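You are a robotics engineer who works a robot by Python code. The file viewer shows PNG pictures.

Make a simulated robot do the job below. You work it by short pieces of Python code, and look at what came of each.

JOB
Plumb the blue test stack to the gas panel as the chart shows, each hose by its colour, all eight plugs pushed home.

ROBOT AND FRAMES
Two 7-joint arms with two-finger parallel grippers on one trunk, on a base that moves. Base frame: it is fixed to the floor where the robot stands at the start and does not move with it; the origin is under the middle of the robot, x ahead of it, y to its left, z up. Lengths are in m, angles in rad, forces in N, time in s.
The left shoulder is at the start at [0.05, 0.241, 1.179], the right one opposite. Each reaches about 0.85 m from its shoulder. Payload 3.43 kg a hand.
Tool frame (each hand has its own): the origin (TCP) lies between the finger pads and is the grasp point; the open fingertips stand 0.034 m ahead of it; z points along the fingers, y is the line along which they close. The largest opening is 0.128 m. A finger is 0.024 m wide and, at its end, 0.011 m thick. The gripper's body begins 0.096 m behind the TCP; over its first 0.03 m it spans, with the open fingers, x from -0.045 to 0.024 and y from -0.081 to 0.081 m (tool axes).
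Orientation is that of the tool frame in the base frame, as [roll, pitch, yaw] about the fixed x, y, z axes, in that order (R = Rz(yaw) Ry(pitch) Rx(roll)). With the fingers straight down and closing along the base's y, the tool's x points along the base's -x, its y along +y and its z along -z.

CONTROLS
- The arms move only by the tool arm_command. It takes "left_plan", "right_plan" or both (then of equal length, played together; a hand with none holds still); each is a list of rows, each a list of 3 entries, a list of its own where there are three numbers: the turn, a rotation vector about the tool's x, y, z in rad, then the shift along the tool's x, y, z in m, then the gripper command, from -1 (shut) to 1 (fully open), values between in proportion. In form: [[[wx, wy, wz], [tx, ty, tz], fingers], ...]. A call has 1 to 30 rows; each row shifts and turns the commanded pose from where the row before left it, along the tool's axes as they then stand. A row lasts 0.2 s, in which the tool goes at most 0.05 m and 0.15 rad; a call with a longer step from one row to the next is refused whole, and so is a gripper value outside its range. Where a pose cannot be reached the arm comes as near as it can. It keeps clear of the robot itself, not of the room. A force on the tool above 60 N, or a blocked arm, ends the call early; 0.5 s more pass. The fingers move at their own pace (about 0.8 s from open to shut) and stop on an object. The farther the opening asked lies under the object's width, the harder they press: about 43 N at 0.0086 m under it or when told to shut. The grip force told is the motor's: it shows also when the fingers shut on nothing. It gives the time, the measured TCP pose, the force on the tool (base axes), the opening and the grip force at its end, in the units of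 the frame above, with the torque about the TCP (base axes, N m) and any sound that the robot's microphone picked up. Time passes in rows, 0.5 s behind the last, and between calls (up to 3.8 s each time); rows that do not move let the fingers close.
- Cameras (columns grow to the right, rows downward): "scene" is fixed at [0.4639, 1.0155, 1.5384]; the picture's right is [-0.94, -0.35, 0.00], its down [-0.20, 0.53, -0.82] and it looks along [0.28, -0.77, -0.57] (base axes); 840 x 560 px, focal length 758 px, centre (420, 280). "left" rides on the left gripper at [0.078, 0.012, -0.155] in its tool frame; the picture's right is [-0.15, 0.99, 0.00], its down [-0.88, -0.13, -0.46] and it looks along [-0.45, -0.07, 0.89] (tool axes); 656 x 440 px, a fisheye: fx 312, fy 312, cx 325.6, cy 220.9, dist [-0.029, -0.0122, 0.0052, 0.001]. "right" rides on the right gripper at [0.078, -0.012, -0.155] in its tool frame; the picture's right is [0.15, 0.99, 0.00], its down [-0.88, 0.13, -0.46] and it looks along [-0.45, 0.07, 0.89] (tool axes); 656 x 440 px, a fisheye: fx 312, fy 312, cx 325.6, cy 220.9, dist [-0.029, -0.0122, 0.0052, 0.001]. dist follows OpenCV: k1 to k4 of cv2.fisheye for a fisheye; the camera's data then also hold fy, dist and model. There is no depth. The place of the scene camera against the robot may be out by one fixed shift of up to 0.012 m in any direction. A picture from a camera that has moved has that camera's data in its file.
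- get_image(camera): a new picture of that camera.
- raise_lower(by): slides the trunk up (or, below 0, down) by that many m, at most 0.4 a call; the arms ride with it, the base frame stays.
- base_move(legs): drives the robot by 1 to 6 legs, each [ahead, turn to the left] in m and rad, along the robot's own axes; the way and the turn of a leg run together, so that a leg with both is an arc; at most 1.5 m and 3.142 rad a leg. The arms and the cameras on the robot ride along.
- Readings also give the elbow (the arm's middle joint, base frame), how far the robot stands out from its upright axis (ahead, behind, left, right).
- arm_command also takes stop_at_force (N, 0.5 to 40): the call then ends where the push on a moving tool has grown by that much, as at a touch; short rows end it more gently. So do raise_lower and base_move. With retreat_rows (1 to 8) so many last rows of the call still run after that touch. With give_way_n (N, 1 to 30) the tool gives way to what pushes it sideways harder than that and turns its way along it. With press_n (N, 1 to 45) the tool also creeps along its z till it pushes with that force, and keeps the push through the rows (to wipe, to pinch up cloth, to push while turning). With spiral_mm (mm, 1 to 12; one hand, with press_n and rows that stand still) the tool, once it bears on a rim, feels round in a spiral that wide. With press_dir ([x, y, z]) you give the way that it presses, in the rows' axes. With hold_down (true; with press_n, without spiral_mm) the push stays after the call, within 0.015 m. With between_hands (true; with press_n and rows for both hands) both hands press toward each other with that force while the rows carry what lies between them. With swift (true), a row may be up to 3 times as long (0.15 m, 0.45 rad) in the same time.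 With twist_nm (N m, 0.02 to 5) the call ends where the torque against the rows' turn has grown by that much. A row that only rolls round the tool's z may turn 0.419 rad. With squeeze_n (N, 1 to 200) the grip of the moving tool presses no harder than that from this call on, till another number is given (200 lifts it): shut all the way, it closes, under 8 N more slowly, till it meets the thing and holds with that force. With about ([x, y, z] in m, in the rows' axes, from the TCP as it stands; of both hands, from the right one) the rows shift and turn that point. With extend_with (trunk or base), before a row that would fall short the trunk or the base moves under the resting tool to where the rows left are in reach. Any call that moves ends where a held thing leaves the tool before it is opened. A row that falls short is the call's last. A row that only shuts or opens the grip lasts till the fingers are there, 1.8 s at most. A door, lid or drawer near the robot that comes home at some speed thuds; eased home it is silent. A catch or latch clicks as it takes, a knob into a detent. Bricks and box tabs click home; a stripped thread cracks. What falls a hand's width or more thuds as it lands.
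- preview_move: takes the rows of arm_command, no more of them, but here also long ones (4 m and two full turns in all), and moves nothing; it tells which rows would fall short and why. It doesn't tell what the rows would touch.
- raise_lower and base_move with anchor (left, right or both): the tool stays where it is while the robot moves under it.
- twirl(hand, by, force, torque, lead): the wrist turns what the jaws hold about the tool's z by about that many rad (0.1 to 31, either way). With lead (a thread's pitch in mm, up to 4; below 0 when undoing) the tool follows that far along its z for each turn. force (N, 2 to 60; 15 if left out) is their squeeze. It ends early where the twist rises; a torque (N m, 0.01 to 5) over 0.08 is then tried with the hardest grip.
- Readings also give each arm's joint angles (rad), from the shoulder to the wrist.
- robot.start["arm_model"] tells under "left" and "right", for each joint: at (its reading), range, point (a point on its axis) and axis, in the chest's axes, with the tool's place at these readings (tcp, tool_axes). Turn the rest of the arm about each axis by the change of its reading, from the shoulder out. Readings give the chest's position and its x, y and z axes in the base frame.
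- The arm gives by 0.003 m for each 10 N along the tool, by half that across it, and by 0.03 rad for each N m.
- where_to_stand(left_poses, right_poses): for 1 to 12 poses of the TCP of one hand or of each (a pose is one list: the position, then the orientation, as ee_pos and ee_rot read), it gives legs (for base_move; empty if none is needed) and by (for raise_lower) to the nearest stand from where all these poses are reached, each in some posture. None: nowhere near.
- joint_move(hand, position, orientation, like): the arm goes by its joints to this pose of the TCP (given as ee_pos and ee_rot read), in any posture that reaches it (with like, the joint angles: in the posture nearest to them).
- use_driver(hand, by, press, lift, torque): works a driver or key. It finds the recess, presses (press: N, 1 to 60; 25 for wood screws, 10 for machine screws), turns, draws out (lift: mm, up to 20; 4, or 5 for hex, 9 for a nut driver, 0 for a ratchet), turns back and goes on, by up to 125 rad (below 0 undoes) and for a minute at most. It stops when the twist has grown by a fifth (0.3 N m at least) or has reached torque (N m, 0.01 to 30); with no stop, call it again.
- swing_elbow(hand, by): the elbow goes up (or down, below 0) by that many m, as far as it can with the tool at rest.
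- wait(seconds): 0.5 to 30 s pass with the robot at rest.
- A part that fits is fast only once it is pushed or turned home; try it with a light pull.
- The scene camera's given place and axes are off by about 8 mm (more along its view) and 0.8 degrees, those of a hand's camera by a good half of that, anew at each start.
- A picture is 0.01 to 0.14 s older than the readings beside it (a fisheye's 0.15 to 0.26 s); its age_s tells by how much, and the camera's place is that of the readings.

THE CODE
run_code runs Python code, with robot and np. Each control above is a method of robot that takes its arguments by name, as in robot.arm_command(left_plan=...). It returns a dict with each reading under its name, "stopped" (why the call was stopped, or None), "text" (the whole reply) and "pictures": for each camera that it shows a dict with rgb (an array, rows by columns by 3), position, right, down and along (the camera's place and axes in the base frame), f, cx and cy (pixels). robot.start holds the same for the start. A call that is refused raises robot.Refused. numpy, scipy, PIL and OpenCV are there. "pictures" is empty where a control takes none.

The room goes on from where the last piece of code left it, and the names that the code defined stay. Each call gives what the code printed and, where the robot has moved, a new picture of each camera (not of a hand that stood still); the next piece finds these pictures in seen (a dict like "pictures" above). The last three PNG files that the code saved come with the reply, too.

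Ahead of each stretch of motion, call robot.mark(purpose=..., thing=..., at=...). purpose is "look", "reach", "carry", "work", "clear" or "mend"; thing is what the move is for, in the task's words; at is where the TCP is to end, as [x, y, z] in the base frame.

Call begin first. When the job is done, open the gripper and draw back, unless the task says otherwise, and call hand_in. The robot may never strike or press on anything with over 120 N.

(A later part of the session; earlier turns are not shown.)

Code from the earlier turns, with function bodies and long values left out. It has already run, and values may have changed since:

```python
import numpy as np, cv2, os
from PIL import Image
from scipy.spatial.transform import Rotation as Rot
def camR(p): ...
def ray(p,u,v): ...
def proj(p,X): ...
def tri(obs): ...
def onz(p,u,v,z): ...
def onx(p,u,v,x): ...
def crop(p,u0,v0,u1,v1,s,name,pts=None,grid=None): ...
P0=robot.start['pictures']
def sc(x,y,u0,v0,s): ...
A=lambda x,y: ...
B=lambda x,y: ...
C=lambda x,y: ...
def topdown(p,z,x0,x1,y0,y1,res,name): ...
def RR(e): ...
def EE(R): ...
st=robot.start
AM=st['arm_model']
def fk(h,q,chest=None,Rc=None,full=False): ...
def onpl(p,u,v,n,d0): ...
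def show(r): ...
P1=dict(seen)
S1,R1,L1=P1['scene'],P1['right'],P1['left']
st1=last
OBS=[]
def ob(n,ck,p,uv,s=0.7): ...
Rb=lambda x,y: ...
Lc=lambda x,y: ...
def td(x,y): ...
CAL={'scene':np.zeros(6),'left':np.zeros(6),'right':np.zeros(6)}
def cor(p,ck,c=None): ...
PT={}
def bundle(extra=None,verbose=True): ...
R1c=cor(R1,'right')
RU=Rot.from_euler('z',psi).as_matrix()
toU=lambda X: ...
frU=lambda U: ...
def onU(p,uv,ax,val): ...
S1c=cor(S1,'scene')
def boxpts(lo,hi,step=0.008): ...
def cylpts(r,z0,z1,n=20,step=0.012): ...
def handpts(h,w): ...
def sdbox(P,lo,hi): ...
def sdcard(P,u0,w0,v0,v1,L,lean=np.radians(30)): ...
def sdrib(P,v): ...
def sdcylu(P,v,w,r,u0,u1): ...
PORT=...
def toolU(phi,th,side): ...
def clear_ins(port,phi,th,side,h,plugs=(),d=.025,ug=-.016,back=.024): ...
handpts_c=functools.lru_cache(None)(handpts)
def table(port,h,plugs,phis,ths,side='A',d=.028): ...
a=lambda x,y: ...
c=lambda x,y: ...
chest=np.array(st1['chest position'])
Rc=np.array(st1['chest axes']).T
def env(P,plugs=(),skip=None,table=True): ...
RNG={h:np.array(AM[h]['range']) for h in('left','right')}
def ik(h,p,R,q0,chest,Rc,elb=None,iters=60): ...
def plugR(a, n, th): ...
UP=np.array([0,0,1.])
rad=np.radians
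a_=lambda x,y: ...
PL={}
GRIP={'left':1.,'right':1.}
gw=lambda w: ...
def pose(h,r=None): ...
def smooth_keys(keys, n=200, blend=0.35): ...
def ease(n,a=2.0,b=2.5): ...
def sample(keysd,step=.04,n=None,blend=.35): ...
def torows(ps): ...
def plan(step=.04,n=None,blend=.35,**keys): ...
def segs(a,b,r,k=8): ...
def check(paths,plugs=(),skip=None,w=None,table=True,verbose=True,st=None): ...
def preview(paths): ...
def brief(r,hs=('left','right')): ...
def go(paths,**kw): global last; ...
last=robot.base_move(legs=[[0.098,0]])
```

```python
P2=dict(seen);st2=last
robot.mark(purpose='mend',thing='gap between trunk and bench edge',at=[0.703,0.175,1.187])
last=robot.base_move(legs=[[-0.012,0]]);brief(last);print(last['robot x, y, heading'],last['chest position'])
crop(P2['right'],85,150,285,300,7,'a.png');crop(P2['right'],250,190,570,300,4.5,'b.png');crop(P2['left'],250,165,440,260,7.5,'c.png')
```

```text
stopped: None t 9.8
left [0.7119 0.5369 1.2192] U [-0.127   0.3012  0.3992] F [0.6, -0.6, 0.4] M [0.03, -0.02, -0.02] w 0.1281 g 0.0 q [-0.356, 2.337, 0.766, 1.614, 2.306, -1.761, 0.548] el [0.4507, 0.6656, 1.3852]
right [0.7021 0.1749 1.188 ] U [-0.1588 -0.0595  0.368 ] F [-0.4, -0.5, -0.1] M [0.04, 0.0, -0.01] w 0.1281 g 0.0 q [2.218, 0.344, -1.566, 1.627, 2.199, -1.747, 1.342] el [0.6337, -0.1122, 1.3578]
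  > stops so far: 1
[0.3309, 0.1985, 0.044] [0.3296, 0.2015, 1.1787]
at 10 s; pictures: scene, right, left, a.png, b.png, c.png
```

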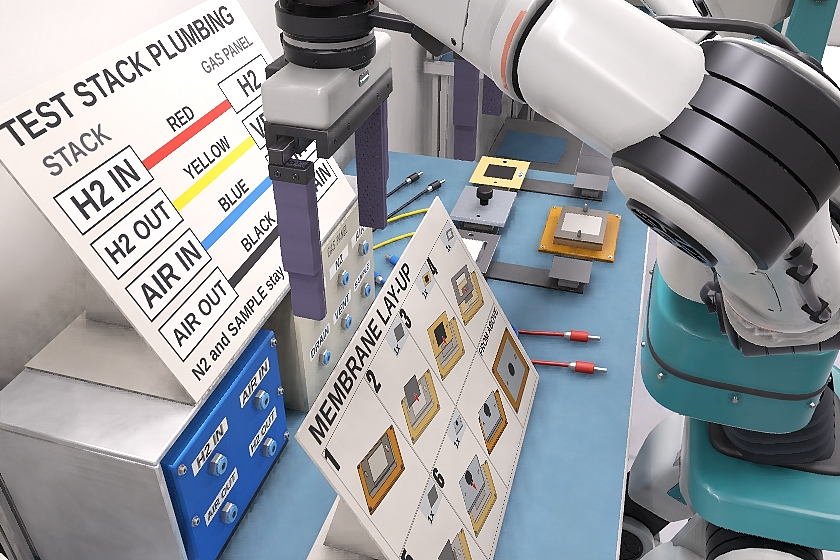

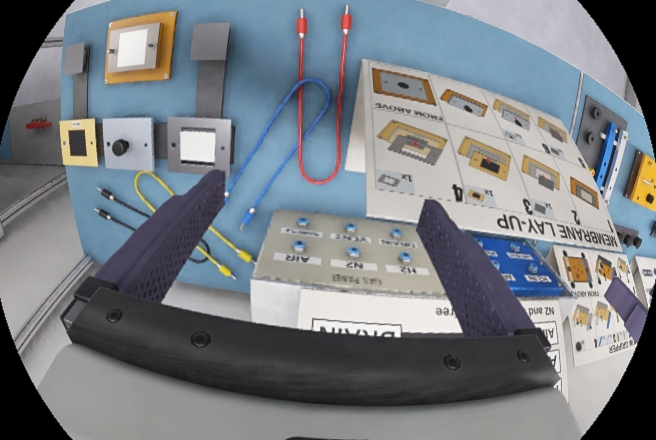

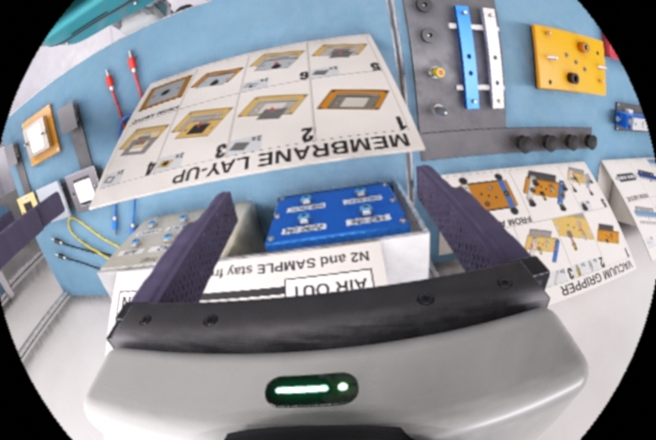

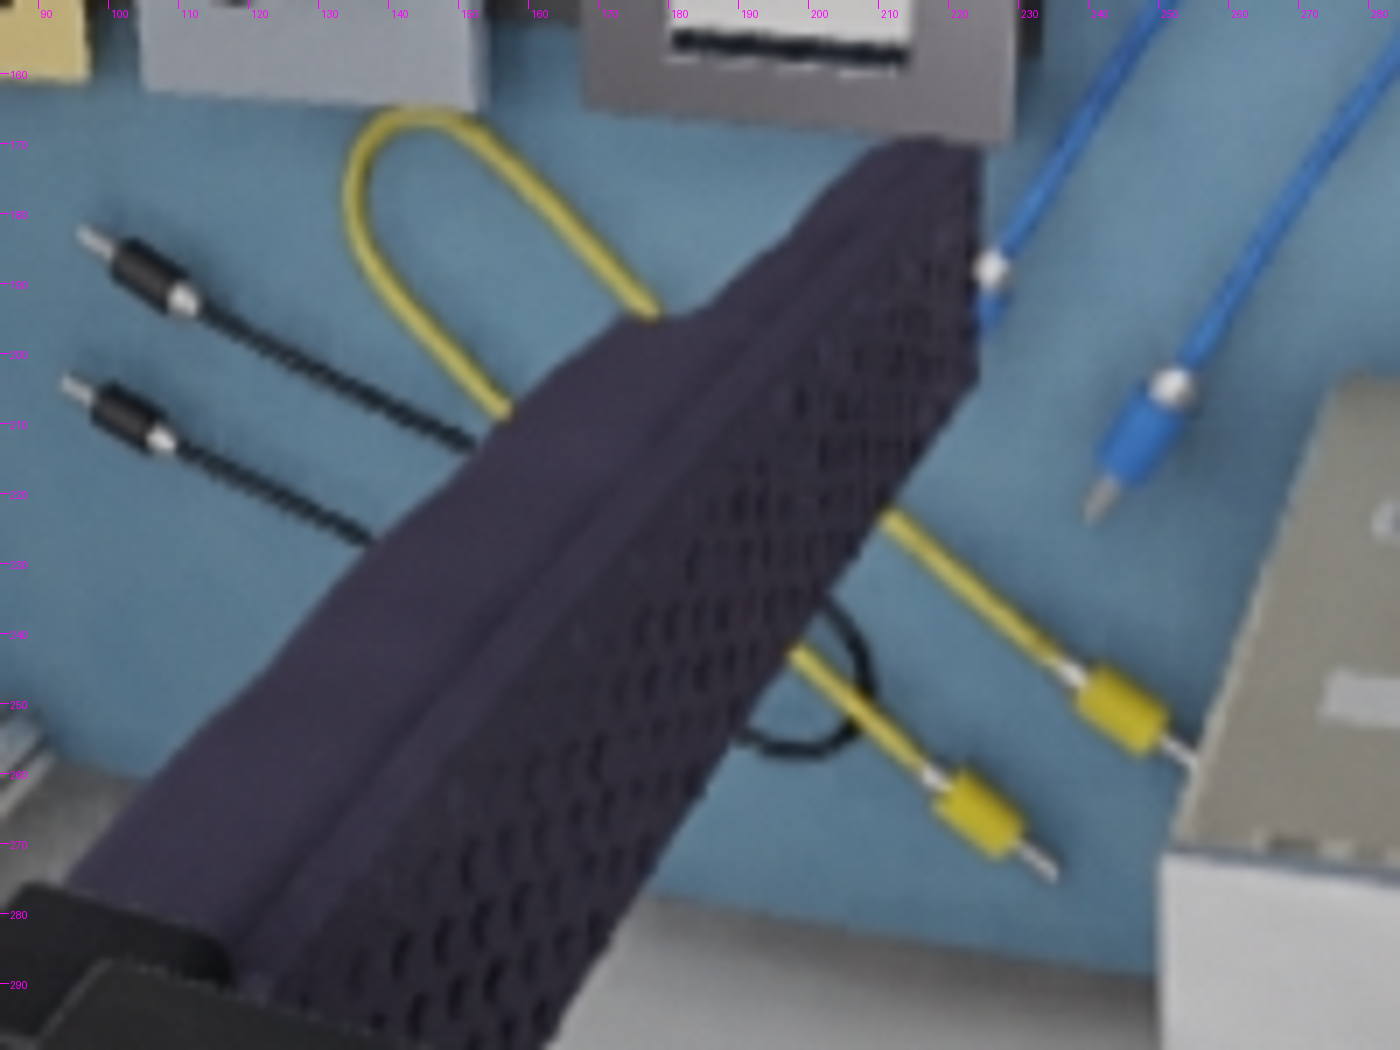

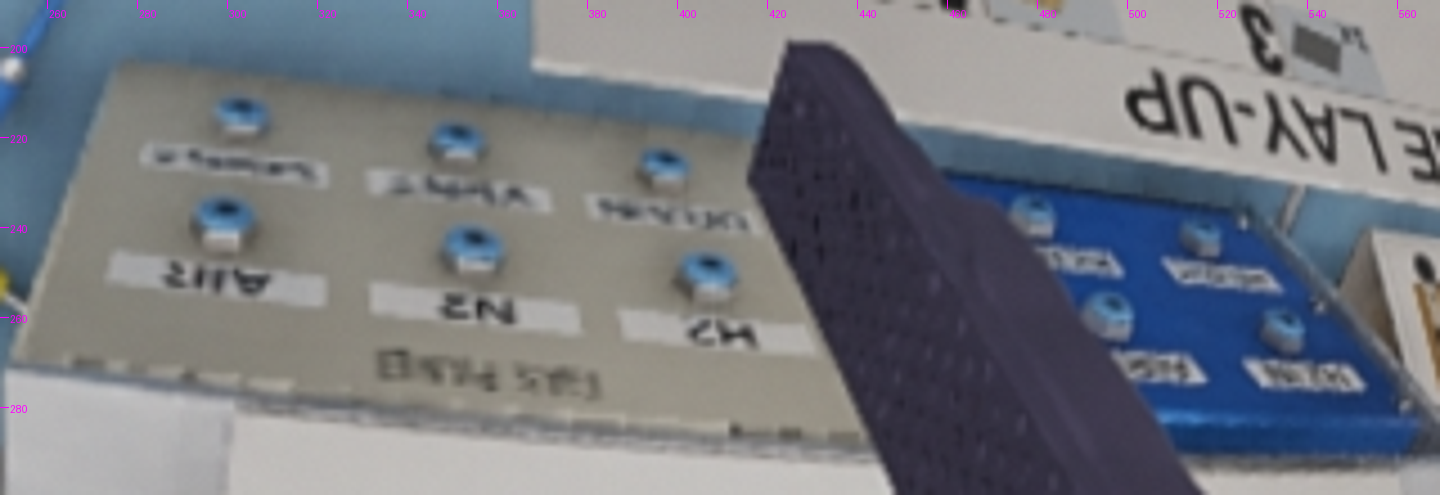

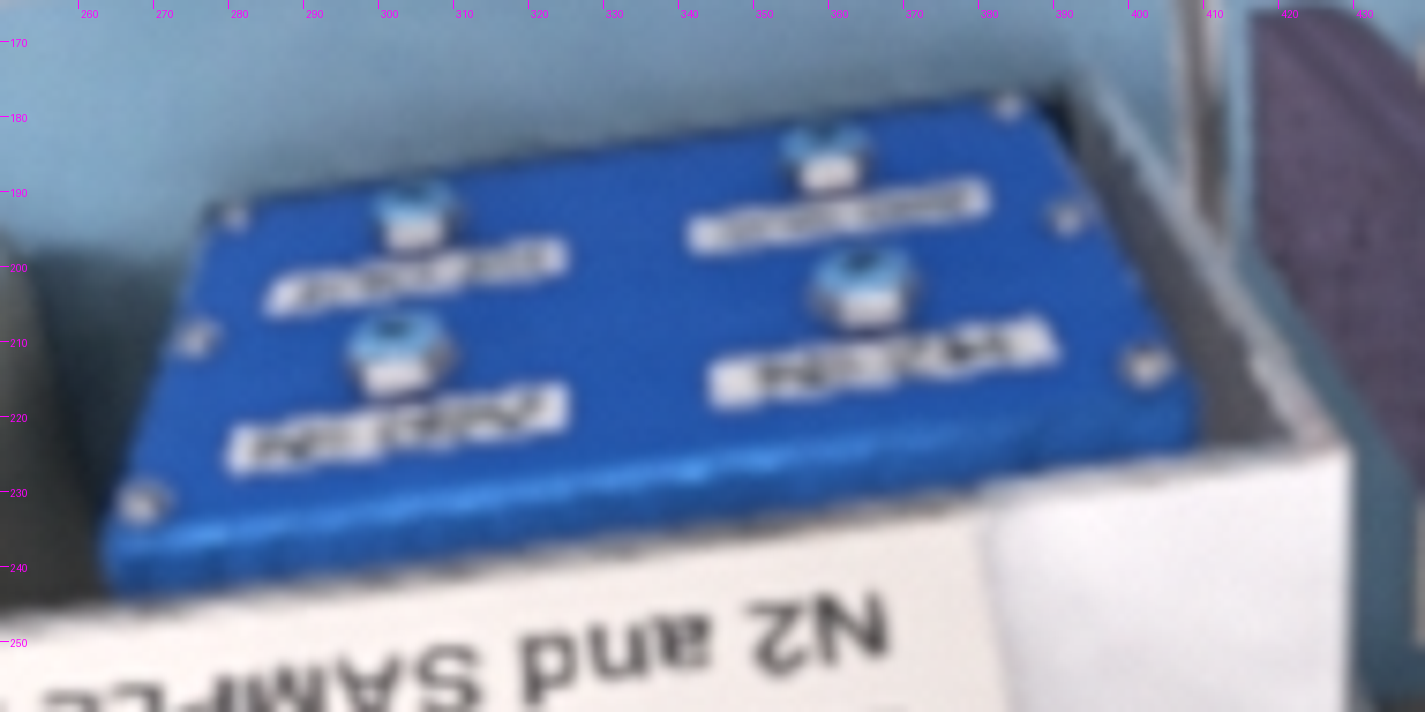

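```python
P3=dict(seen);st3=last
R2,L2=P2['right'],P2['left']
a_=lambda x,y:sc(x,y,85,150,7);b_=lambda x,y:sc(x,y,250,190,4.5);c_=lambda x,y:sc(x,y,250,165,7.5)
for n,q in dict(SAMPLE=b_(242,108),VENT=b_(459,132),DRAIN=b_(666,158),AIR=b_(227,209),N2=b_(476,236),H2=b_(711,263),H2OUT=b_(1034,203),AIROUT=b_(1203,226),AIRIN=b_(1110,302),H2IN=b_(1284,319),cTR=b_(532,70),blk2=a_(147,274),blk1=a_(129,417),Y1=a_(980,816),Y2=a_(1123,712),Y1t=a_(1057,877),B1=a_(1138,442)).items(): ob(n,'right',R2,q)
for n,q in dict(AIRIN=c_(395,326),H2IN=c_(861,262),H2OUT=c_(412,190),AIROUT=c_(824,137),sTL=c_(1145,364),sTR=c_(143,503),sML=c_(1068,218),sMR=c_(196,340)).items(): ob(n,'left',L2,q,1.0)
a1=lambda x,y:sc(x,y,90,190,7)
for n,q in dict(Y1=a1(953,755),Y2=a1(1084,672),Y1t=a1(1027,805),B1=a1(1091,441)).items(): ob(n,'right',R1,q)
bundle(verbose=False);print(CAL)
for n in list(PORT)+['cTL','cTR','pTR','Y1','Y2','blk1','blk2','red1','red2','B1']: print(n,PT[n],toU(PT[n]),[round(float(np.linalg.norm(proj(cor(o[2],o[1]),PT[n])-[o[3],o[4]])),1) for o in OBS if o[0]==n])
def toolcam(h,p,r):
    pp,R=pose(h,r);q=dict(p);q['position']=R.T@(p['position']-pp)
    for k in('right','down','along'): q[k]=R.T@p[k]
    return q
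ft=np.array([[x,y,.034] for y in(.064,-.064) for x in(.012,-.012)])
ims=[]
for h in('right','left'):
    tc=toolcam(h,P3[h],st3);print(h,tc['position']);uv=np.vstack([proj(tc,ft),proj(cor(tc,h),ft)]);print(uv)
    ims+= [crop(P3[h],195,155,255,240,7,'t.png',uv),crop(P3[h],395,155,455,240,7,'t.png',uv)]
Image.fromarray(np.hstack([np.array(i) for i in ims])).save('a.png');os.remove('t.png')
```

```text
{'scene': array([-0.0053, -0.0068,  0.0143, -0.0032,  0.0035,  0.0005]), 'left': array([ 0.0013,  0.0018, -0.0066, -0.0011,  0.0034, -0.0086]), 'right': array([ 0.0004, -0.0036,  0.004 , -0.    , -0.0043, -0.0016])}
AIR [0.8618 0.1657 0.9517] [-0.     -0.0785  0.1317] [0.4, 0.2, 0.5]
N2 [0.8566 0.2459 0.9515] [-0.0003  0.0019  0.1315] [0.3, 0.3, 0.7]
H2 [0.8512 0.3257 0.952 ] [-0.0008  0.0819  0.132 ] [0.3, 0.4, 0.5, 0.3]
SAMPLE [0.8611 0.1657 0.8784] [-0.0007 -0.0784  0.0584] [0.5, 0.5, 0.2]
VENT [0.8564 0.2456 0.8772] [-0.0005  0.0017  0.0572] [0.4, 0.1, 0.4]
DRAIN [0.8512 0.3252 0.8777] [-0.0009  0.0814  0.0577] [0.2, 1.0, 0.3]
AIRIN [0.8402 0.491  0.9522] [-0.0017  0.2476  0.1322] [0.4, 0.7, 0.1, 1.2]
H2IN [0.8344 0.5864 0.9528] [-0.0017  0.3431  0.1328] [0.3, 0.7, 0.3, 0.7]
H2OUT [0.8408 0.4912 0.8769] [-0.0011  0.2477  0.0569] [0.3, 1.0, 0.2, 0.7]
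AIROUT [0.8341 0.5866 0.8784] [-0.002   0.3433  0.0584] [0.1, 0.7, 0.1, 0.3]
cTL [0.7145 0.6355 1.0862] [-0.1183  0.3995  0.2662] [0.0, 0.1]
cTR [0.7392 0.2181 1.0862] [-0.1192 -0.0187  0.2662] [1.4, 0.3, 1.2, 0.5]
pTR [0.8756 0.1127 1.0279] [ 0.0106 -0.1321  0.2079] [0.8, 1.2]
Y1 [1.0333 0.0234 0.8337] [ 0.1625 -0.231   0.0137] [0.0, 0.0]
Y2 [0.9845 0.0658 0.8364] [ 0.1164 -0.1856  0.0164] [0.0, 0.0]
blk1 [ 0.9605 -0.2863  0.8289] [ 0.071  -0.5357  0.0089] [0.1, 0.3, 0.3]
blk2 [ 0.9089 -0.2721  0.8269] [ 0.0203 -0.5183  0.0069] [0.3, 0.5, 0.2]
red1 [0.5522 0.1043 0.8306] [-0.3127 -0.1208  0.0106] [0.5, 0.3, 1.7, 0.3]
red2 [0.5327 0.1714 0.8296] [-0.3281 -0.0527  0.0096] [0.3, 0.0, 2.7, 0.2]
B1 [0.9011 0.0634 0.8335] [ 0.033  -0.1829  0.0135] [0.1, 0.2]
right [ 0.078  -0.0122 -0.1555]
[[421.8357 194.0247]
 [412.8712 225.0116]
 [231.724  167.6239]
 [230.7101 200.8962]
 [424.5497 199.0525]
 [415.2146 230.4098]
 [230.5907 172.0056]
 [229.7392 205.7424]]
left [ 0.0766  0.0104 -0.1542]
[[421.3316 165.3879]
 [422.2622 198.9379]
 [229.5172 191.9943]
 [238.5143 223.3523]
 [415.9748 164.7506]
 [416.8237 197.3666]
 [229.9016 189.0694]
 [238.2772 219.6328]]
at 10 s; pictures: a.png
```

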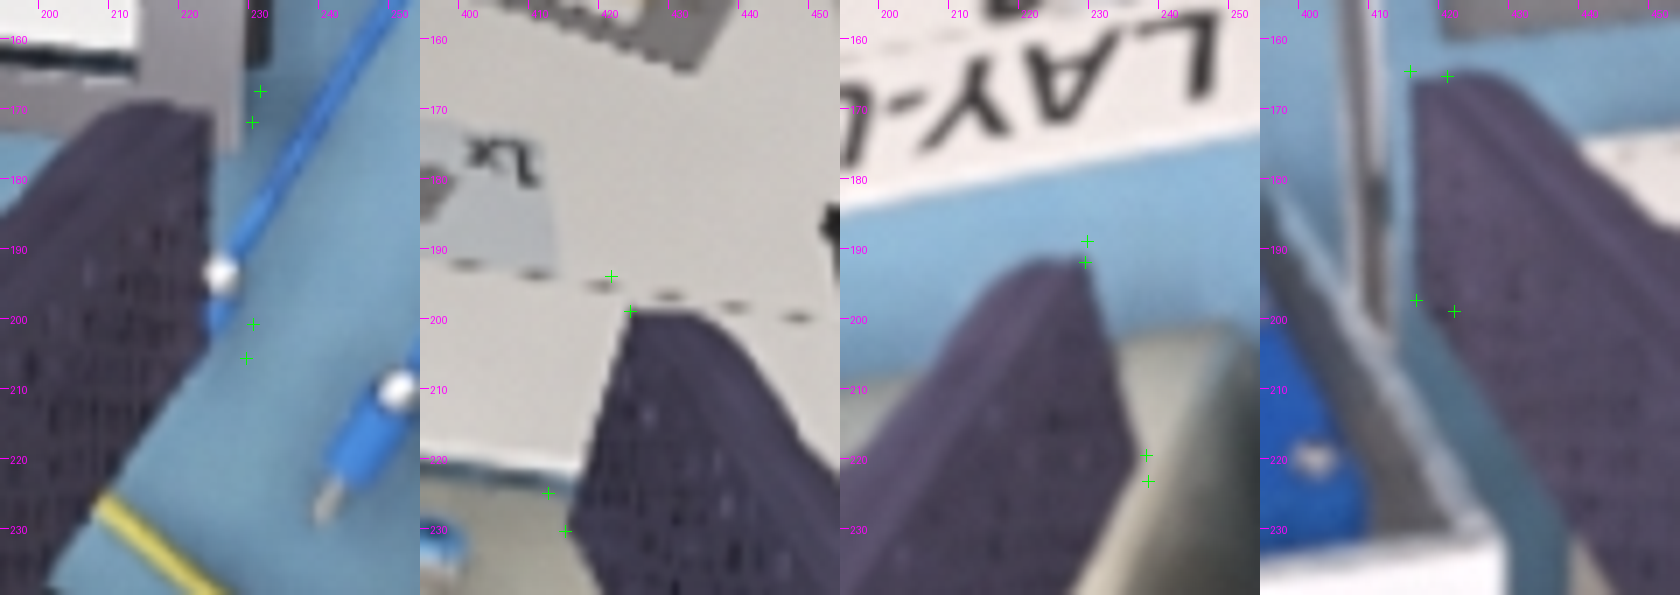

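```python
for h in('left','right'):
    for P,s in((P0,st),(P1,st1),(P2,st2),(P3,st3)):
        tc=toolcam(h,P[h],s);print(h,P[h]['position'],s[h+'_ee_pos'],tc['position'],tc['right'],tc['along'])
MOUNT={}
for h,sg in(('left',1),('right',-1)):
    Rs=Rot.from_matrix([camR(toolcam(h,P[h],s)) for P,s in((P0,st),(P1,st1),(P2,st2),(P3,st3))]).mean().as_matrix()
    q=dict(P3[h]);q['position']=np.array([.078,.012*sg,-.155]);q['right'],q['down'],q['along']=Rs.T;MOUNT[h]=q
FOB={'right':[(424.7,198.7),(415.7,229),(225,171),(224.5,203.5)],'left':[(416,166),(416.5,197),(229.5,191.5),(237,220.5)]}
def extra(X,c):
    r=[]
    for h in FOB: r+=list(((proj(cor(MOUNT[h],h,c[h]),ft*[.97,1,1])-FOB[h])/.7).ravel())
    for n in('red1','red2','blk1','blk2','Y1','Y2','B1'): r.append((X(n)[2]-np.mean([X(k)[2] for k in('red1','red2','blk1','blk2')]))/.001)
    return r
bundle(extra,False);print(CAL,np.array(extra(lambda n:PT[n],CAL)).round(1))
for n in list(PORT)+['cTL','cTR','cBR','cBL','pTR','Y1','Y1t','Y2','blk1','blk2','red1','red2','B1','tc']: print(n,PT[n],toU(PT[n]),[round(float(np.linalg.norm(proj(cor(o[2],o[1]),PT[n])-[o[3],o[4]])),1) for o in OBS if o[0]==n])
```

```text
left [0.3204 0.3279 1.3734] [0.3982, 0.3143, 1.2193] [ 0.0776  0.0137 -0.1542] [-0.1463  0.9892  0.0021] [-0.4492 -0.0683  0.8909]
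left [0.5583 0.5401 1.3736] [0.6357, 0.5336, 1.2195] [ 0.0772  0.0103 -0.154 ] [-0.1459  0.9893  0.0007] [-0.4529 -0.0675  0.889 ]
left [0.6465 0.5446 1.373 ] [0.7251, 0.5378, 1.2177] [ 0.0784  0.0105 -0.1552] [-0.1436  0.9896  0.0002] [-0.4531 -0.0659  0.889 ]
left [0.6347 0.5439 1.3733] [0.7119, 0.5369, 1.2192] [ 0.0766  0.0104 -0.1542] [-0.1454  0.9894 -0.0014] [-0.4521 -0.0652  0.8897]
right [ 0.2931 -0.0565  1.3425] [0.3695, -0.0454, 1.1864] [ 0.0765 -0.0111 -0.156 ] [0.1468 0.9891 0.0017] [-0.4516  0.0654  0.8899]
right [0.5483 0.1566 1.3433] [0.6259, 0.1721, 1.188] [ 0.0783 -0.0118 -0.1553] [ 0.1469  0.9891 -0.0013] [-0.4513  0.0682  0.8898]
right [0.6372 0.161  1.3425] [0.7151, 0.1761, 1.1865] [ 0.0785 -0.0115 -0.156 ] [ 0.1466  0.9892 -0.0003] [-0.4514  0.0673  0.8899]
right [0.6247 0.1592 1.3435] [0.7021, 0.1749, 1.188] [ 0.078  -0.0122 -0.1555] [ 0.1465  0.9892 -0.0021] [-0.4501  0.0685  0.8904]
{'scene': array([-0.0072, -0.0043,  0.0172, -0.0043,  0.003 ,  0.003 ]), 'left': array([-0.0012,  0.002 , -0.0042, -0.0015,  0.0115, -0.0057]), 'right': array([ 0.0019, -0.0032,  0.0094, -0.0002, -0.0031, -0.0007])} [ 0.  -0.7 -0.4  0.7  0.4 -0.7  0.2  0.9 -0.2  0.1  0.2  1.1 -0.8 -1.2  0.3 -0.1  0.2 -0.   0.  -0.2  0.   0.   0. ]
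AIR [0.8631 0.1682 0.9486] [ 0.0015 -0.076   0.1286] [0.5, 0.2, 0.4]
N2 [0.8581 0.2481 0.9485] [0.0013 0.004  0.1285] [0.4, 0.2, 0.6]
H2 [0.8528 0.3276 0.9491] [0.0009 0.0837 0.1291] [0.4, 0.3, 0.7, 0.3]
SAMPLE [0.8626 0.1683 0.8755] [ 0.001  -0.0759  0.0555] [0.6, 0.6, 0.1]
VENT [0.858  0.248  0.8743] [0.0012 0.0039 0.0543] [0.5, 0.2, 0.4]
DRAIN [0.8529 0.3273 0.8749] [0.001  0.0834 0.0549] [0.3, 1.0, 0.3]
AIRIN [0.8421 0.4924 0.9493] [0.0003 0.2489 0.1293] [0.5, 0.7, 0.1, 1.1]
H2IN [0.8365 0.5877 0.9501] [0.0005 0.3443 0.1301] [0.3, 0.6, 0.2, 0.8]
H2OUT [0.8428 0.4929 0.8743] [0.001  0.2493 0.0543] [0.4, 0.9, 0.3, 0.8]
AIROUT [0.8361 0.5881 0.876 ] [0.0001 0.3448 0.056 ] [0.1, 0.5, 0.1, 0.4]
cTL [0.7169 0.6363 1.0828] [-0.1159  0.4001  0.2628] [0.0, 0.0]
cTR [0.741  0.2202 1.0826] [-0.1173 -0.0167  0.2626] [1.6, 0.2, 1.2, 0.8]
cBR [0.59   0.212  0.8225] [-0.2685 -0.0157  0.0025] [0.2, 0.2, 0.5]
cBL [0.5674 0.633  0.8245] [-0.2653  0.4059  0.0045] [0.8, 0.4]
pTR [0.8767 0.1154 1.0247] [ 0.0118 -0.1296  0.2047] [0.8, 1.1]
Y1 [1.038  0.0253 0.8261] [ 0.1674 -0.2293  0.0061] [0.1, 0.1]
Y1t [1.0598 0.0489 0.8203] [ 0.1905 -0.2071  0.0003] [0.1, 0.1]
Y2 [0.9912 0.0675 0.8261] [ 0.1232 -0.1844  0.0061] [0.2, 0.2]
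blk1 [ 0.961  -0.2815  0.8261] [ 0.0718 -0.5308  0.0061] [0.1, 0.3, 0.2]
blk2 [ 0.9087 -0.2654  0.8259] [ 0.0205 -0.5116  0.0059] [0.6, 0.5, 0.0]
red1 [0.5546 0.107  0.8263] [-0.3102 -0.1184  0.0063] [0.5, 0.2, 1.5, 0.2]
red2 [0.5351 0.1741 0.8261] [-0.3256 -0.0501  0.0061] [0.2, 0.1, 2.5, 0.2]
B1 [0.9051 0.0657 0.8261] [ 0.0371 -0.1809  0.0061] [0.2, 0.2]
tc [ 0.5022 -0.4355  0.8115] [-0.3955 -0.6566 -0.0085] [0.7, 1.0]
at 10 s; pictures: none, as the robot has not moved
```

```python
for h,sg in(('left',1),('right',-1)):
    q=MOUNT[h];q['position']=np.array([.0783,.0117*sg,-.1548]);al=np.array([-.451,-.0674*sg,.89]);al/=np.linalg.norm(al)
    rt=np.cross(al,[0,0,1.])*(1 if np.cross(al,[0,0,1.])[1]>0 else -1);rt/=np.linalg.norm(rt);q['right'],q['along'],q['down']=rt,al,np.cross(al,rt);print(rt,al,q['down'])
def truepose(h,p):
    Rc_=camR(p);U_,_,Vt=np.linalg.svd(Rc_);R=U_@Vt@camR(MOUNT[h]).T
    return p['position']-R@MOUNT[h]['position'],R
OU=np.array([0.8577,0.2470,0.819])
for n in PORT: print(n,toU(PT[n]))
PORT.update(AIR=(-.080,.130),N2=(0,.130),H2=(.080,.130),SAMPLE=(-.080,.055),VENT=(0,.055),DRAIN=(.08,.055),AIRIN=(.2455,.130),H2IN=(.341,.130),H2OUT=(.2455,.055),AIROUT=(.341,.055))
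def poseU(cU,phi,th,d=.028,s=0.):
    # tool pose for a plug along +u whose body middle is at cU; it is gripped s ahead of its middle
    R=RU@toolU(rad(phi),rad(th),'A');return frU(np.array(cU)+[s,0,0])-R[:,2]*d,R
ZT=.819
c0=PT['Y2'].copy();dY2=np.array([.476,.879,0])
Rg=plugR(dY2,UP,rad(15))
def tablegrasp(c,a,th,s,gap=.0007,roll=0):
    # fingertips' low corner just over the bench; finger middle line crosses the plug axis s ahead of c
    a=np.array(a,float);a[2]=0;a/=np.linalg.norm(a);n=Rot.from_rotvec(a*rad(roll)).apply(UP);R=plugR(a,n,rad(th))
    tipz=ZT+gap+.012*np.sin(rad(th))+.019*abs(np.sin(rad(roll)));g=np.array([c[0],c[1],ZT+.008])+a*s
    tip=g+R[:,2]*((tipz-g[2])/R[2,2]);return tip-R[:,2]*.034,R
pg,Rg=tablegrasp(c0,dY2,15,-.039)
pre=pg-Rg[:,2]*.05
p0,Rs0=pose('right')
paths=plan(right=[(np.array([.86,-.02,1.08]),(Rot.from_matrix(Rs0)*Rot.from_rotvec(.6*Rot.from_matrix(Rs0.T@Rg).as_rotvec())).as_matrix(),gw(.07)),(pg-Rg[:,2]*.14+[-.005,-.005,0],Rg,gw(.04)),(pre,Rg,gw(.034))])
check(paths);preview(paths)
```

```text
[-0.1478  0.989   0.    ] [-0.451  -0.0674  0.89  ] [-0.8802 -0.1315 -0.456 ]
[ 0.1478  0.989  -0.    ] [-0.451   0.0674  0.89  ] [-0.8802  0.1315 -0.456 ]
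AIR [ 0.0006 -0.079   0.1296]
N2 [0.0004 0.0011 0.1295]
H2 [-0.      0.0808  0.1301]
SAMPLE [ 0.0001 -0.0788  0.0565]
VENT [0.0003 0.001  0.0553]
DRAIN [0.0002 0.0805 0.0559]
AIRIN [-0.0006  0.2459  0.1303]
H2IN [-0.0004  0.3414  0.1311]
H2OUT [0.0001 0.2464 0.0553]
AIROUT [-0.0007  0.3418  0.057 ]
r 0 [-0.16  -0.062  0.369] body 0.121 ribs fing 0.074 card arm 0.183 ribs e 0.000 [ 2.22  0.34 -1.57  1.62  2.2  -1.75  1.34]
r 1 [-0.152 -0.074  0.363] body 0.120 ribs fing 0.067 card arm 0.183 ribs e 0.000 [ 2.2   0.38 -1.57  1.64  2.17 -1.74  1.29]
r 2 [-0.133 -0.1    0.349] body 0.125 ribs fing 0.052 card arm 0.186 ribs e 0.000 [ 2.16  0.46 -1.58  1.67  2.11 -1.74  1.16]
r 3 [-0.113 -0.129  0.334] body 0.146 ribs fing 0.055 card arm 0.195 ribs e 0.000 [ 2.11  0.54 -1.59  1.7   2.04 -1.72  1.  ]
r 4 [-0.092 -0.157  0.319] body 0.164 card fing 0.079 card arm 0.212 ribs e 0.000 [ 2.07  0.62 -1.6   1.7   1.98 -1.71  0.83]
r 5 [-0.072 -0.186  0.304] body 0.161 pchart fing 0.104 unit arm 0.221 pchart e 0.000 [ 2.02  0.69 -1.6   1.69  1.92 -1.69  0.66]
r 6 [-0.051 -0.215  0.289] body 0.158 pchart fing 0.085 unit arm 0.217 pchart e 0.000 [ 1.98  0.75 -1.61  1.66  1.87 -1.66  0.47]
r 7 [-0.03  -0.242  0.273] body 0.161 pchart fing 0.078 unit arm 0.218 pchart e 0.000 [ 1.93  0.8  -1.62  1.6   1.83 -1.63  0.28]
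r 8 [-0.009 -0.259  0.254] body 0.162 unit fing 0.078 unit arm 0.216 pchart e 0.000 [ 1.88  0.81 -1.62  1.54  1.8  -1.58  0.1 ]
r 9 [ 0.014 -0.265  0.232] body 0.142 unit fing 0.081 unit arm 0.207 pchart e 0.000 [ 1.82  0.8  -1.63  1.46  1.78 -1.53 -0.07]
r 10 [ 0.038 -0.264  0.208] body 0.121 unit fing 0.083 unit arm 0.196 pchart e 0.000 [ 1.76  0.76 -1.63  1.36  1.76 -1.47 -0.25]
r 11 [ 0.061 -0.263  0.183] body 0.104 unit fing 0.085 unit arm 0.176 wall e 0.000 [ 1.7   0.71 -1.62  1.25  1.76 -1.41 -0.43]
r 12 [ 0.076 -0.257  0.153] body 0.084 unit fing 0.081 unit arm 0.161 wall e 0.000 [ 1.64  0.66 -1.63  1.17  1.76 -1.35 -0.53]
r 13 [ 0.084 -0.247  0.117] body 0.065 unit fing 0.072 unit arm 0.149 unit e 0.000 [ 1.58  0.62 -1.64  1.13  1.74 -1.29 -0.54]
r 14 [ 0.089 -0.24   0.094] body 0.059 unit fing 0.058 table arm 0.130 unit e 0.000 [ 1.54  0.59 -1.65  1.09  1.73 -1.25 -0.56]
r 15 [ 0.091 -0.238  0.085] body 0.056 unit fing 0.049 table arm 0.123 unit e 0.000 [ 1.52  0.58 -1.65  1.07  1.73 -1.24 -0.56]
right min body 0.056 fing 0.049 arm 0.123 ikerr 0.0000 end q [ 1.52  0.58 -1.65  1.07  1.73 -1.24 -0.56] elbow [ 0.6684 -0.1764  1.1648]
15 rows: every row is in reach
at 10 s; pictures: scene
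```

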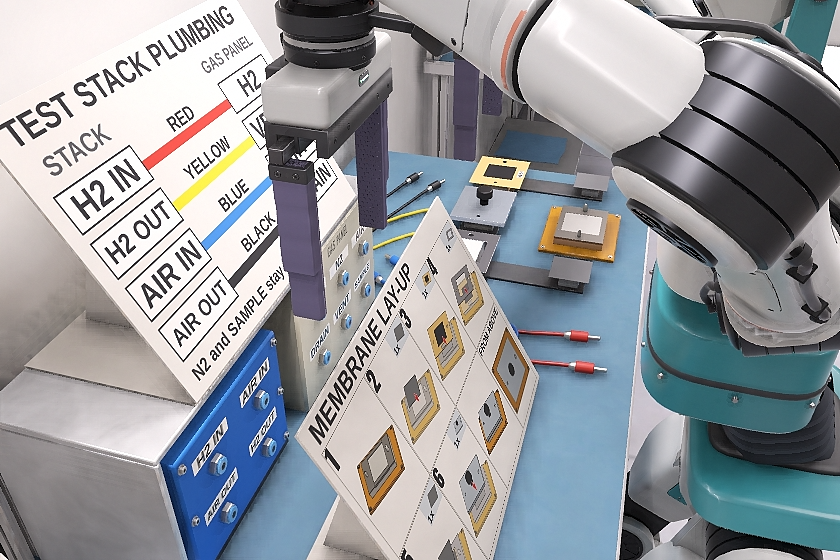

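```python
from scipy.optimize import minimize
def plugpts():
    return np.array([[x,r*np.cos(t),r*np.sin(t)] for x,r in((.032,.003),(.014,.008),(-.014,.008),(-.03,.004)) for t in np.linspace(0,6.28,6)])
def clr(h,c,phi,th,plugs=(),w=.016,d=.028,s=-.002,withplug=True):
    R=toolU(rad(phi),rad(th),'A');p=np.array(c)+[s,0,0]-R[:,2]*d;f,b=handpts_c(h,w);P=np.vstack([f,b])@R.T+p
    if withplug: P=np.vstack([P,plugpts()+c])
    D=env(P,plugs);k=min(D,key=lambda k:D[k].min());return D[k].min(),k
for th in(14,15,16):
    print(th,[(phi,)+tuple(clr('left',[-.036,.2455,.055],phi,th,withplug=False))+tuple(clr('left',[-.016,.2455,.055],phi,th,withplug=False)) for phi in(70,72,74,76)])
Lway=[([-.07,-.15,.25],20),([-.052,-.04,.21],10),([-.048,.20,.19],18),([-.046,.29,.145],46),([-.042,.29,.085],67),([-.040,.2455,.058],73)]
keysL=[(*poseU(c,phi,15,s=-.002),gw(.016)) for c,phi in Lway]
pl_=sample({'left':[(*pose('left'),1.)]+keysL[:1]})['left']+sample({'left':keysL},step=.03)['left'][1:]
check({'left':pl_});preview({'left':pl_})
```

```text
14 [(70, np.float64(0.011185599429418314), 'card', np.float64(0.004904919911090037), 'ports'), (72, np.float64(0.013203296034331725), 'table', np.float64(0.004904919911090037), 'ports'), (74, np.float64(0.008584971433550293), 'table', np.float64(0.004904919911090037), 'ports'), (76, np.float64(0.004019541357504628), 'table', np.float64(0.004904919911090037), 'ports')]
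15 [(70, np.float64(0.008847763493251436), 'card', np.float64(0.004855975813916058), 'ports'), (72, np.float64(0.011701802238532547), 'card', np.float64(0.004855975813916058), 'ports'), (74, np.float64(0.008323832826894705), 'table', np.float64(0.004855975813916058), 'ports'), (76, np.float64(0.003790344750429653), 'table', np.float64(0.004855975813916058), 'ports')]
16 [(70, np.float64(0.006785997504330961), 'card', np.float64(0.004811035513838179), 'ports'), (72, np.float64(0.00946217110328338), 'card', np.float64(0.004811035513838179), 'ports'), (74, np.float64(0.008053159253146942), 'table', np.float64(0.004811035513838179), 'ports'), (76, np.float64(0.003552779476101313), 'table', np.float64(0.004811035513838179), 'ports')]
l 0 [-0.128  0.298  0.4  ] body 0.113 ribs fing 0.077 ribs arm 0.136 ribs e 0.000 [-0.35  2.33  0.77  1.62  2.31 -1.76  0.55]
l 1 [-0.126  0.284  0.396] body 0.113 ribs fing 0.069 ribs arm 0.136 ribs e 0.000 [-0.36  2.35  0.78  1.64  2.32 -1.73  0.58]
l 2 [-0.123  0.251  0.387] body 0.107 ribs fing 0.054 ribs arm 0.137 ribs e 0.000 [-0.38  2.38  0.8   1.68  2.35 -1.65  0.65]
l 3 [-0.119  0.215  0.377] body 0.101 ribs fing 0.065 ribs arm 0.143 ribs e 0.000 [-0.41  2.43  0.83  1.72  2.38 -1.55  0.72]
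l 4 [-0.115  0.179  0.366] body 0.109 ribs fing 0.060 card arm 0.153 ribs e 0.000 [-0.44  2.48  0.86  1.75  2.4  -1.46  0.78]
l 5 [-0.111  0.143  0.356] body 0.101 ribs fing 0.049 card arm 0.146 ribs e 0.000 [-0.47  2.54  0.88  1.77  2.42 -1.37  0.85]
l 6 [-0.107  0.107  0.346] body 0.093 ribs fing 0.038 card arm 0.128 ribs e 0.001 [-0.61  2.55  1.06  1.78  2.32 -1.35  0.99]
l 7 [-0.103  0.071  0.336] body 0.088 ribs fing 0.028 card arm 0.114 ribs e 0.008 [-0.81  2.55  1.28  1.78  2.17 -1.39  1.15]
l 8 [-0.099  0.035  0.325] body 0.080 ribs fing 0.021 card arm 0.104 ribs e 0.033 [-0.99  2.55  1.49  1.77  2.02 -1.43  1.29]
l 9 [-0.095 -0.001  0.315] body 0.072 ribs fing 0.017 card arm 0.093 ribs e 0.070 [-1.08  2.55  1.56  1.76  1.92 -1.42  1.38]
l 10 [-0.091 -0.037  0.305] body 0.065 ribs fing 0.019 card arm 0.083 ribs e 0.109 [-1.11  2.55  1.57  1.76  1.86 -1.36  1.45]
l 11 [-0.087 -0.073  0.295] body 0.067 ribs fing 0.034 card arm 0.080 ribs e 0.149 [-1.13  2.55  1.56  1.75  1.81 -1.3   1.52]
l 12 [-0.083 -0.109  0.284] body 0.077 card fing 0.061 card arm 0.083 ribs e 0.191 [-1.13  2.55  1.53  1.75  1.76 -1.23  1.59]
l 13 [-0.08  -0.132  0.278] body 0.069 card fing 0.078 unit arm 0.084 ribs e 0.218 [-1.13  2.55  1.52  1.74  1.72 -1.19  1.64]
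l 14 [-0.079 -0.141  0.275] body 0.067 card fing 0.076 unit arm 0.084 ribs e 0.228 [-1.13  2.55  1.51  1.74  1.7  -1.18  1.66]
l 15 [-0.077 -0.13   0.271] body 0.063 card fing 0.073 unit arm 0.084 ribs e 0.219 [-1.13  2.55  1.5   1.75  1.71 -1.19  1.64]
l 16 [-0.073 -0.106  0.263] body 0.057 card fing 0.057 card arm 0.082 ribs e 0.198 [-1.13  2.55  1.49  1.75  1.71 -1.21  1.6 ]
l 17 [-0.069 -0.079  0.253] body 0.052 card fing 0.036 card arm 0.081 ribs e 0.175 [-1.13  2.55  1.46  1.76  1.71 -1.24  1.56]
l 18 [-0.065 -0.053  0.244] body 0.047 card fing 0.028 card arm 0.078 ribs e 0.151 [-1.13  2.55  1.44  1.77  1.71 -1.26  1.51]
l 19 [-0.062 -0.025  0.237] body 0.043 card fing 0.029 card arm 0.073 ribs e 0.119 [-1.13  2.55  1.42  1.8   1.71 -1.26  1.47]
l 20 [-0.061  0.003  0.233] body 0.039 card fing 0.029 card arm 0.064 ribs e 0.079 [-1.13  2.55  1.39  1.83  1.71 -1.24  1.42]
l 21 [-0.06   0.032  0.231] body 0.035 card fing 0.029 card arm 0.053 ribs e 0.033 [-1.13  2.55  1.37  1.87  1.72 -1.22  1.37]
l 22 [-0.06   0.061  0.228] body 0.031 card fing 0.028 card arm 0.048 ribs e 0.000 [-1.13  2.51  1.34  1.91  1.73 -1.2   1.32]
l 23 [-0.059  0.089  0.226] body 0.028 card fing 0.028 card arm 0.065 ribs e 0.000 [-1.13  2.42  1.33  1.95  1.73 -1.19  1.25]
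l 24 [-0.059  0.118  0.223] body 0.024 card fing 0.028 card arm 0.086 ribs e 0.000 [-1.13  2.32  1.32  1.97  1.74 -1.18  1.18]
l 25 [-0.058  0.147  0.221] body 0.021 card fing 0.027 card arm 0.072 ribs e 0.000 [-1.13  2.22  1.31  1.99  1.75 -1.18  1.1 ]
l 26 [-0.058  0.174  0.218] body 0.017 card fing 0.026 card arm 0.058 ribs e 0.000 [-1.13  2.13  1.29  1.99  1.77 -1.17  1.01]
l 27 [-0.057  0.2    0.213] body 0.012 card fing 0.025 card arm 0.042 ribs e 0.000 [-1.13  2.05  1.27  1.98  1.8  -1.15  0.91]
l 28 [-0.057  0.222  0.207] body 0.009 card fing 0.023 card arm 0.031 ribs e 0.000 [-1.13  1.96  1.23  1.96  1.85 -1.11  0.8 ]
l 29 [-0.057  0.241  0.199] body 0.005 card fing 0.020 card arm 0.032 ribs e 0.000 [-1.13  1.89  1.19  1.93  1.93 -1.07  0.67]
l 30 [-0.056  0.259  0.19 ] body 0.002 card fing 0.021 card arm 0.044 ribs e 0.000 [-1.13  1.83  1.14  1.88  2.03 -1.02  0.52]
l 31 [-0.056  0.277  0.18 ] body 0.001 card fing 0.021 card arm 0.042 card e 0.000 [-1.13  1.78  1.08  1.82  2.16 -0.99  0.36]
l 32 [-0.055  0.294  0.171] body -0.002 card fing 0.023 card arm 0.032 card e 0.000 [-1.13  1.75  1.01  1.75  2.3  -0.98  0.19]
l 33 [-0.055  0.305  0.159] body -0.001 card fing 0.031 card arm 0.030 card e 0.000 [-1.13  1.75  0.92  1.67  2.47 -0.97  0.02]
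l 34 [-0.054  0.311  0.144] body 0.004 card fing 0.039 ports arm 0.035 card e 0.000 [-1.13  1.77  0.81  1.6   2.66 -0.96 -0.17]
l 35 [-0.053  0.312  0.129] body 0.004 card fing 0.038 ports arm 0.046 card e 0.017 [-1.13  1.82  0.71  1.53  2.84 -0.97 -0.36]
l 36 [-0.052  0.314  0.112] body 0.015 card fing 0.040 ports arm 0.061 card e 0.087 [-1.13  1.85  0.73  1.45  2.84 -1.01 -0.5 ]
l 37 [-0.051  0.311  0.096] body 0.017 card fing 0.041 ports arm 0.074 card e 0.148 [-1.13  1.87  0.76  1.39  2.84 -1.05 -0.6 ]
l 38 [-0.05   0.292  0.08 ] body 0.013 card fing 0.032 ports arm 0.069 card e 0.198 [-1.13  1.89  0.79  1.39  2.84 -1.02 -0.67]
l 39 [-0.05   0.277  0.07 ] body 0.009 card fing 0.028 ribs arm 0.063 card e 0.230 [-1.13  1.9   0.81  1.41  2.84 -0.99 -0.7 ]
l 40 [-0.049  0.271  0.066] body 0.008 card fing 0.025 ribs arm 0.061 card e 0.242 [-1.13  1.91  0.82  1.42  2.84 -0.98 -0.72]
left min body -0.002 fing 0.017 arm 0.030 ikerr 0.2418 end q [-1.13  1.91  0.82  1.42  2.84 -0.98 -0.72] elbow [0.4654 0.7374 1.2159]
40 rows: left hand would fall short: row 4, 5, 6, 7, 8, 9, 10, 11, 18, 19, 20 (row 4: joint 2 at its end (1 is at the shoulder); short by 0.029 m and 0.017 rad; another posture of the arm reaches the last pose; with extend_with the robot looks for a place from which the rows are in reach)
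at 10 s; pictures: scene
```

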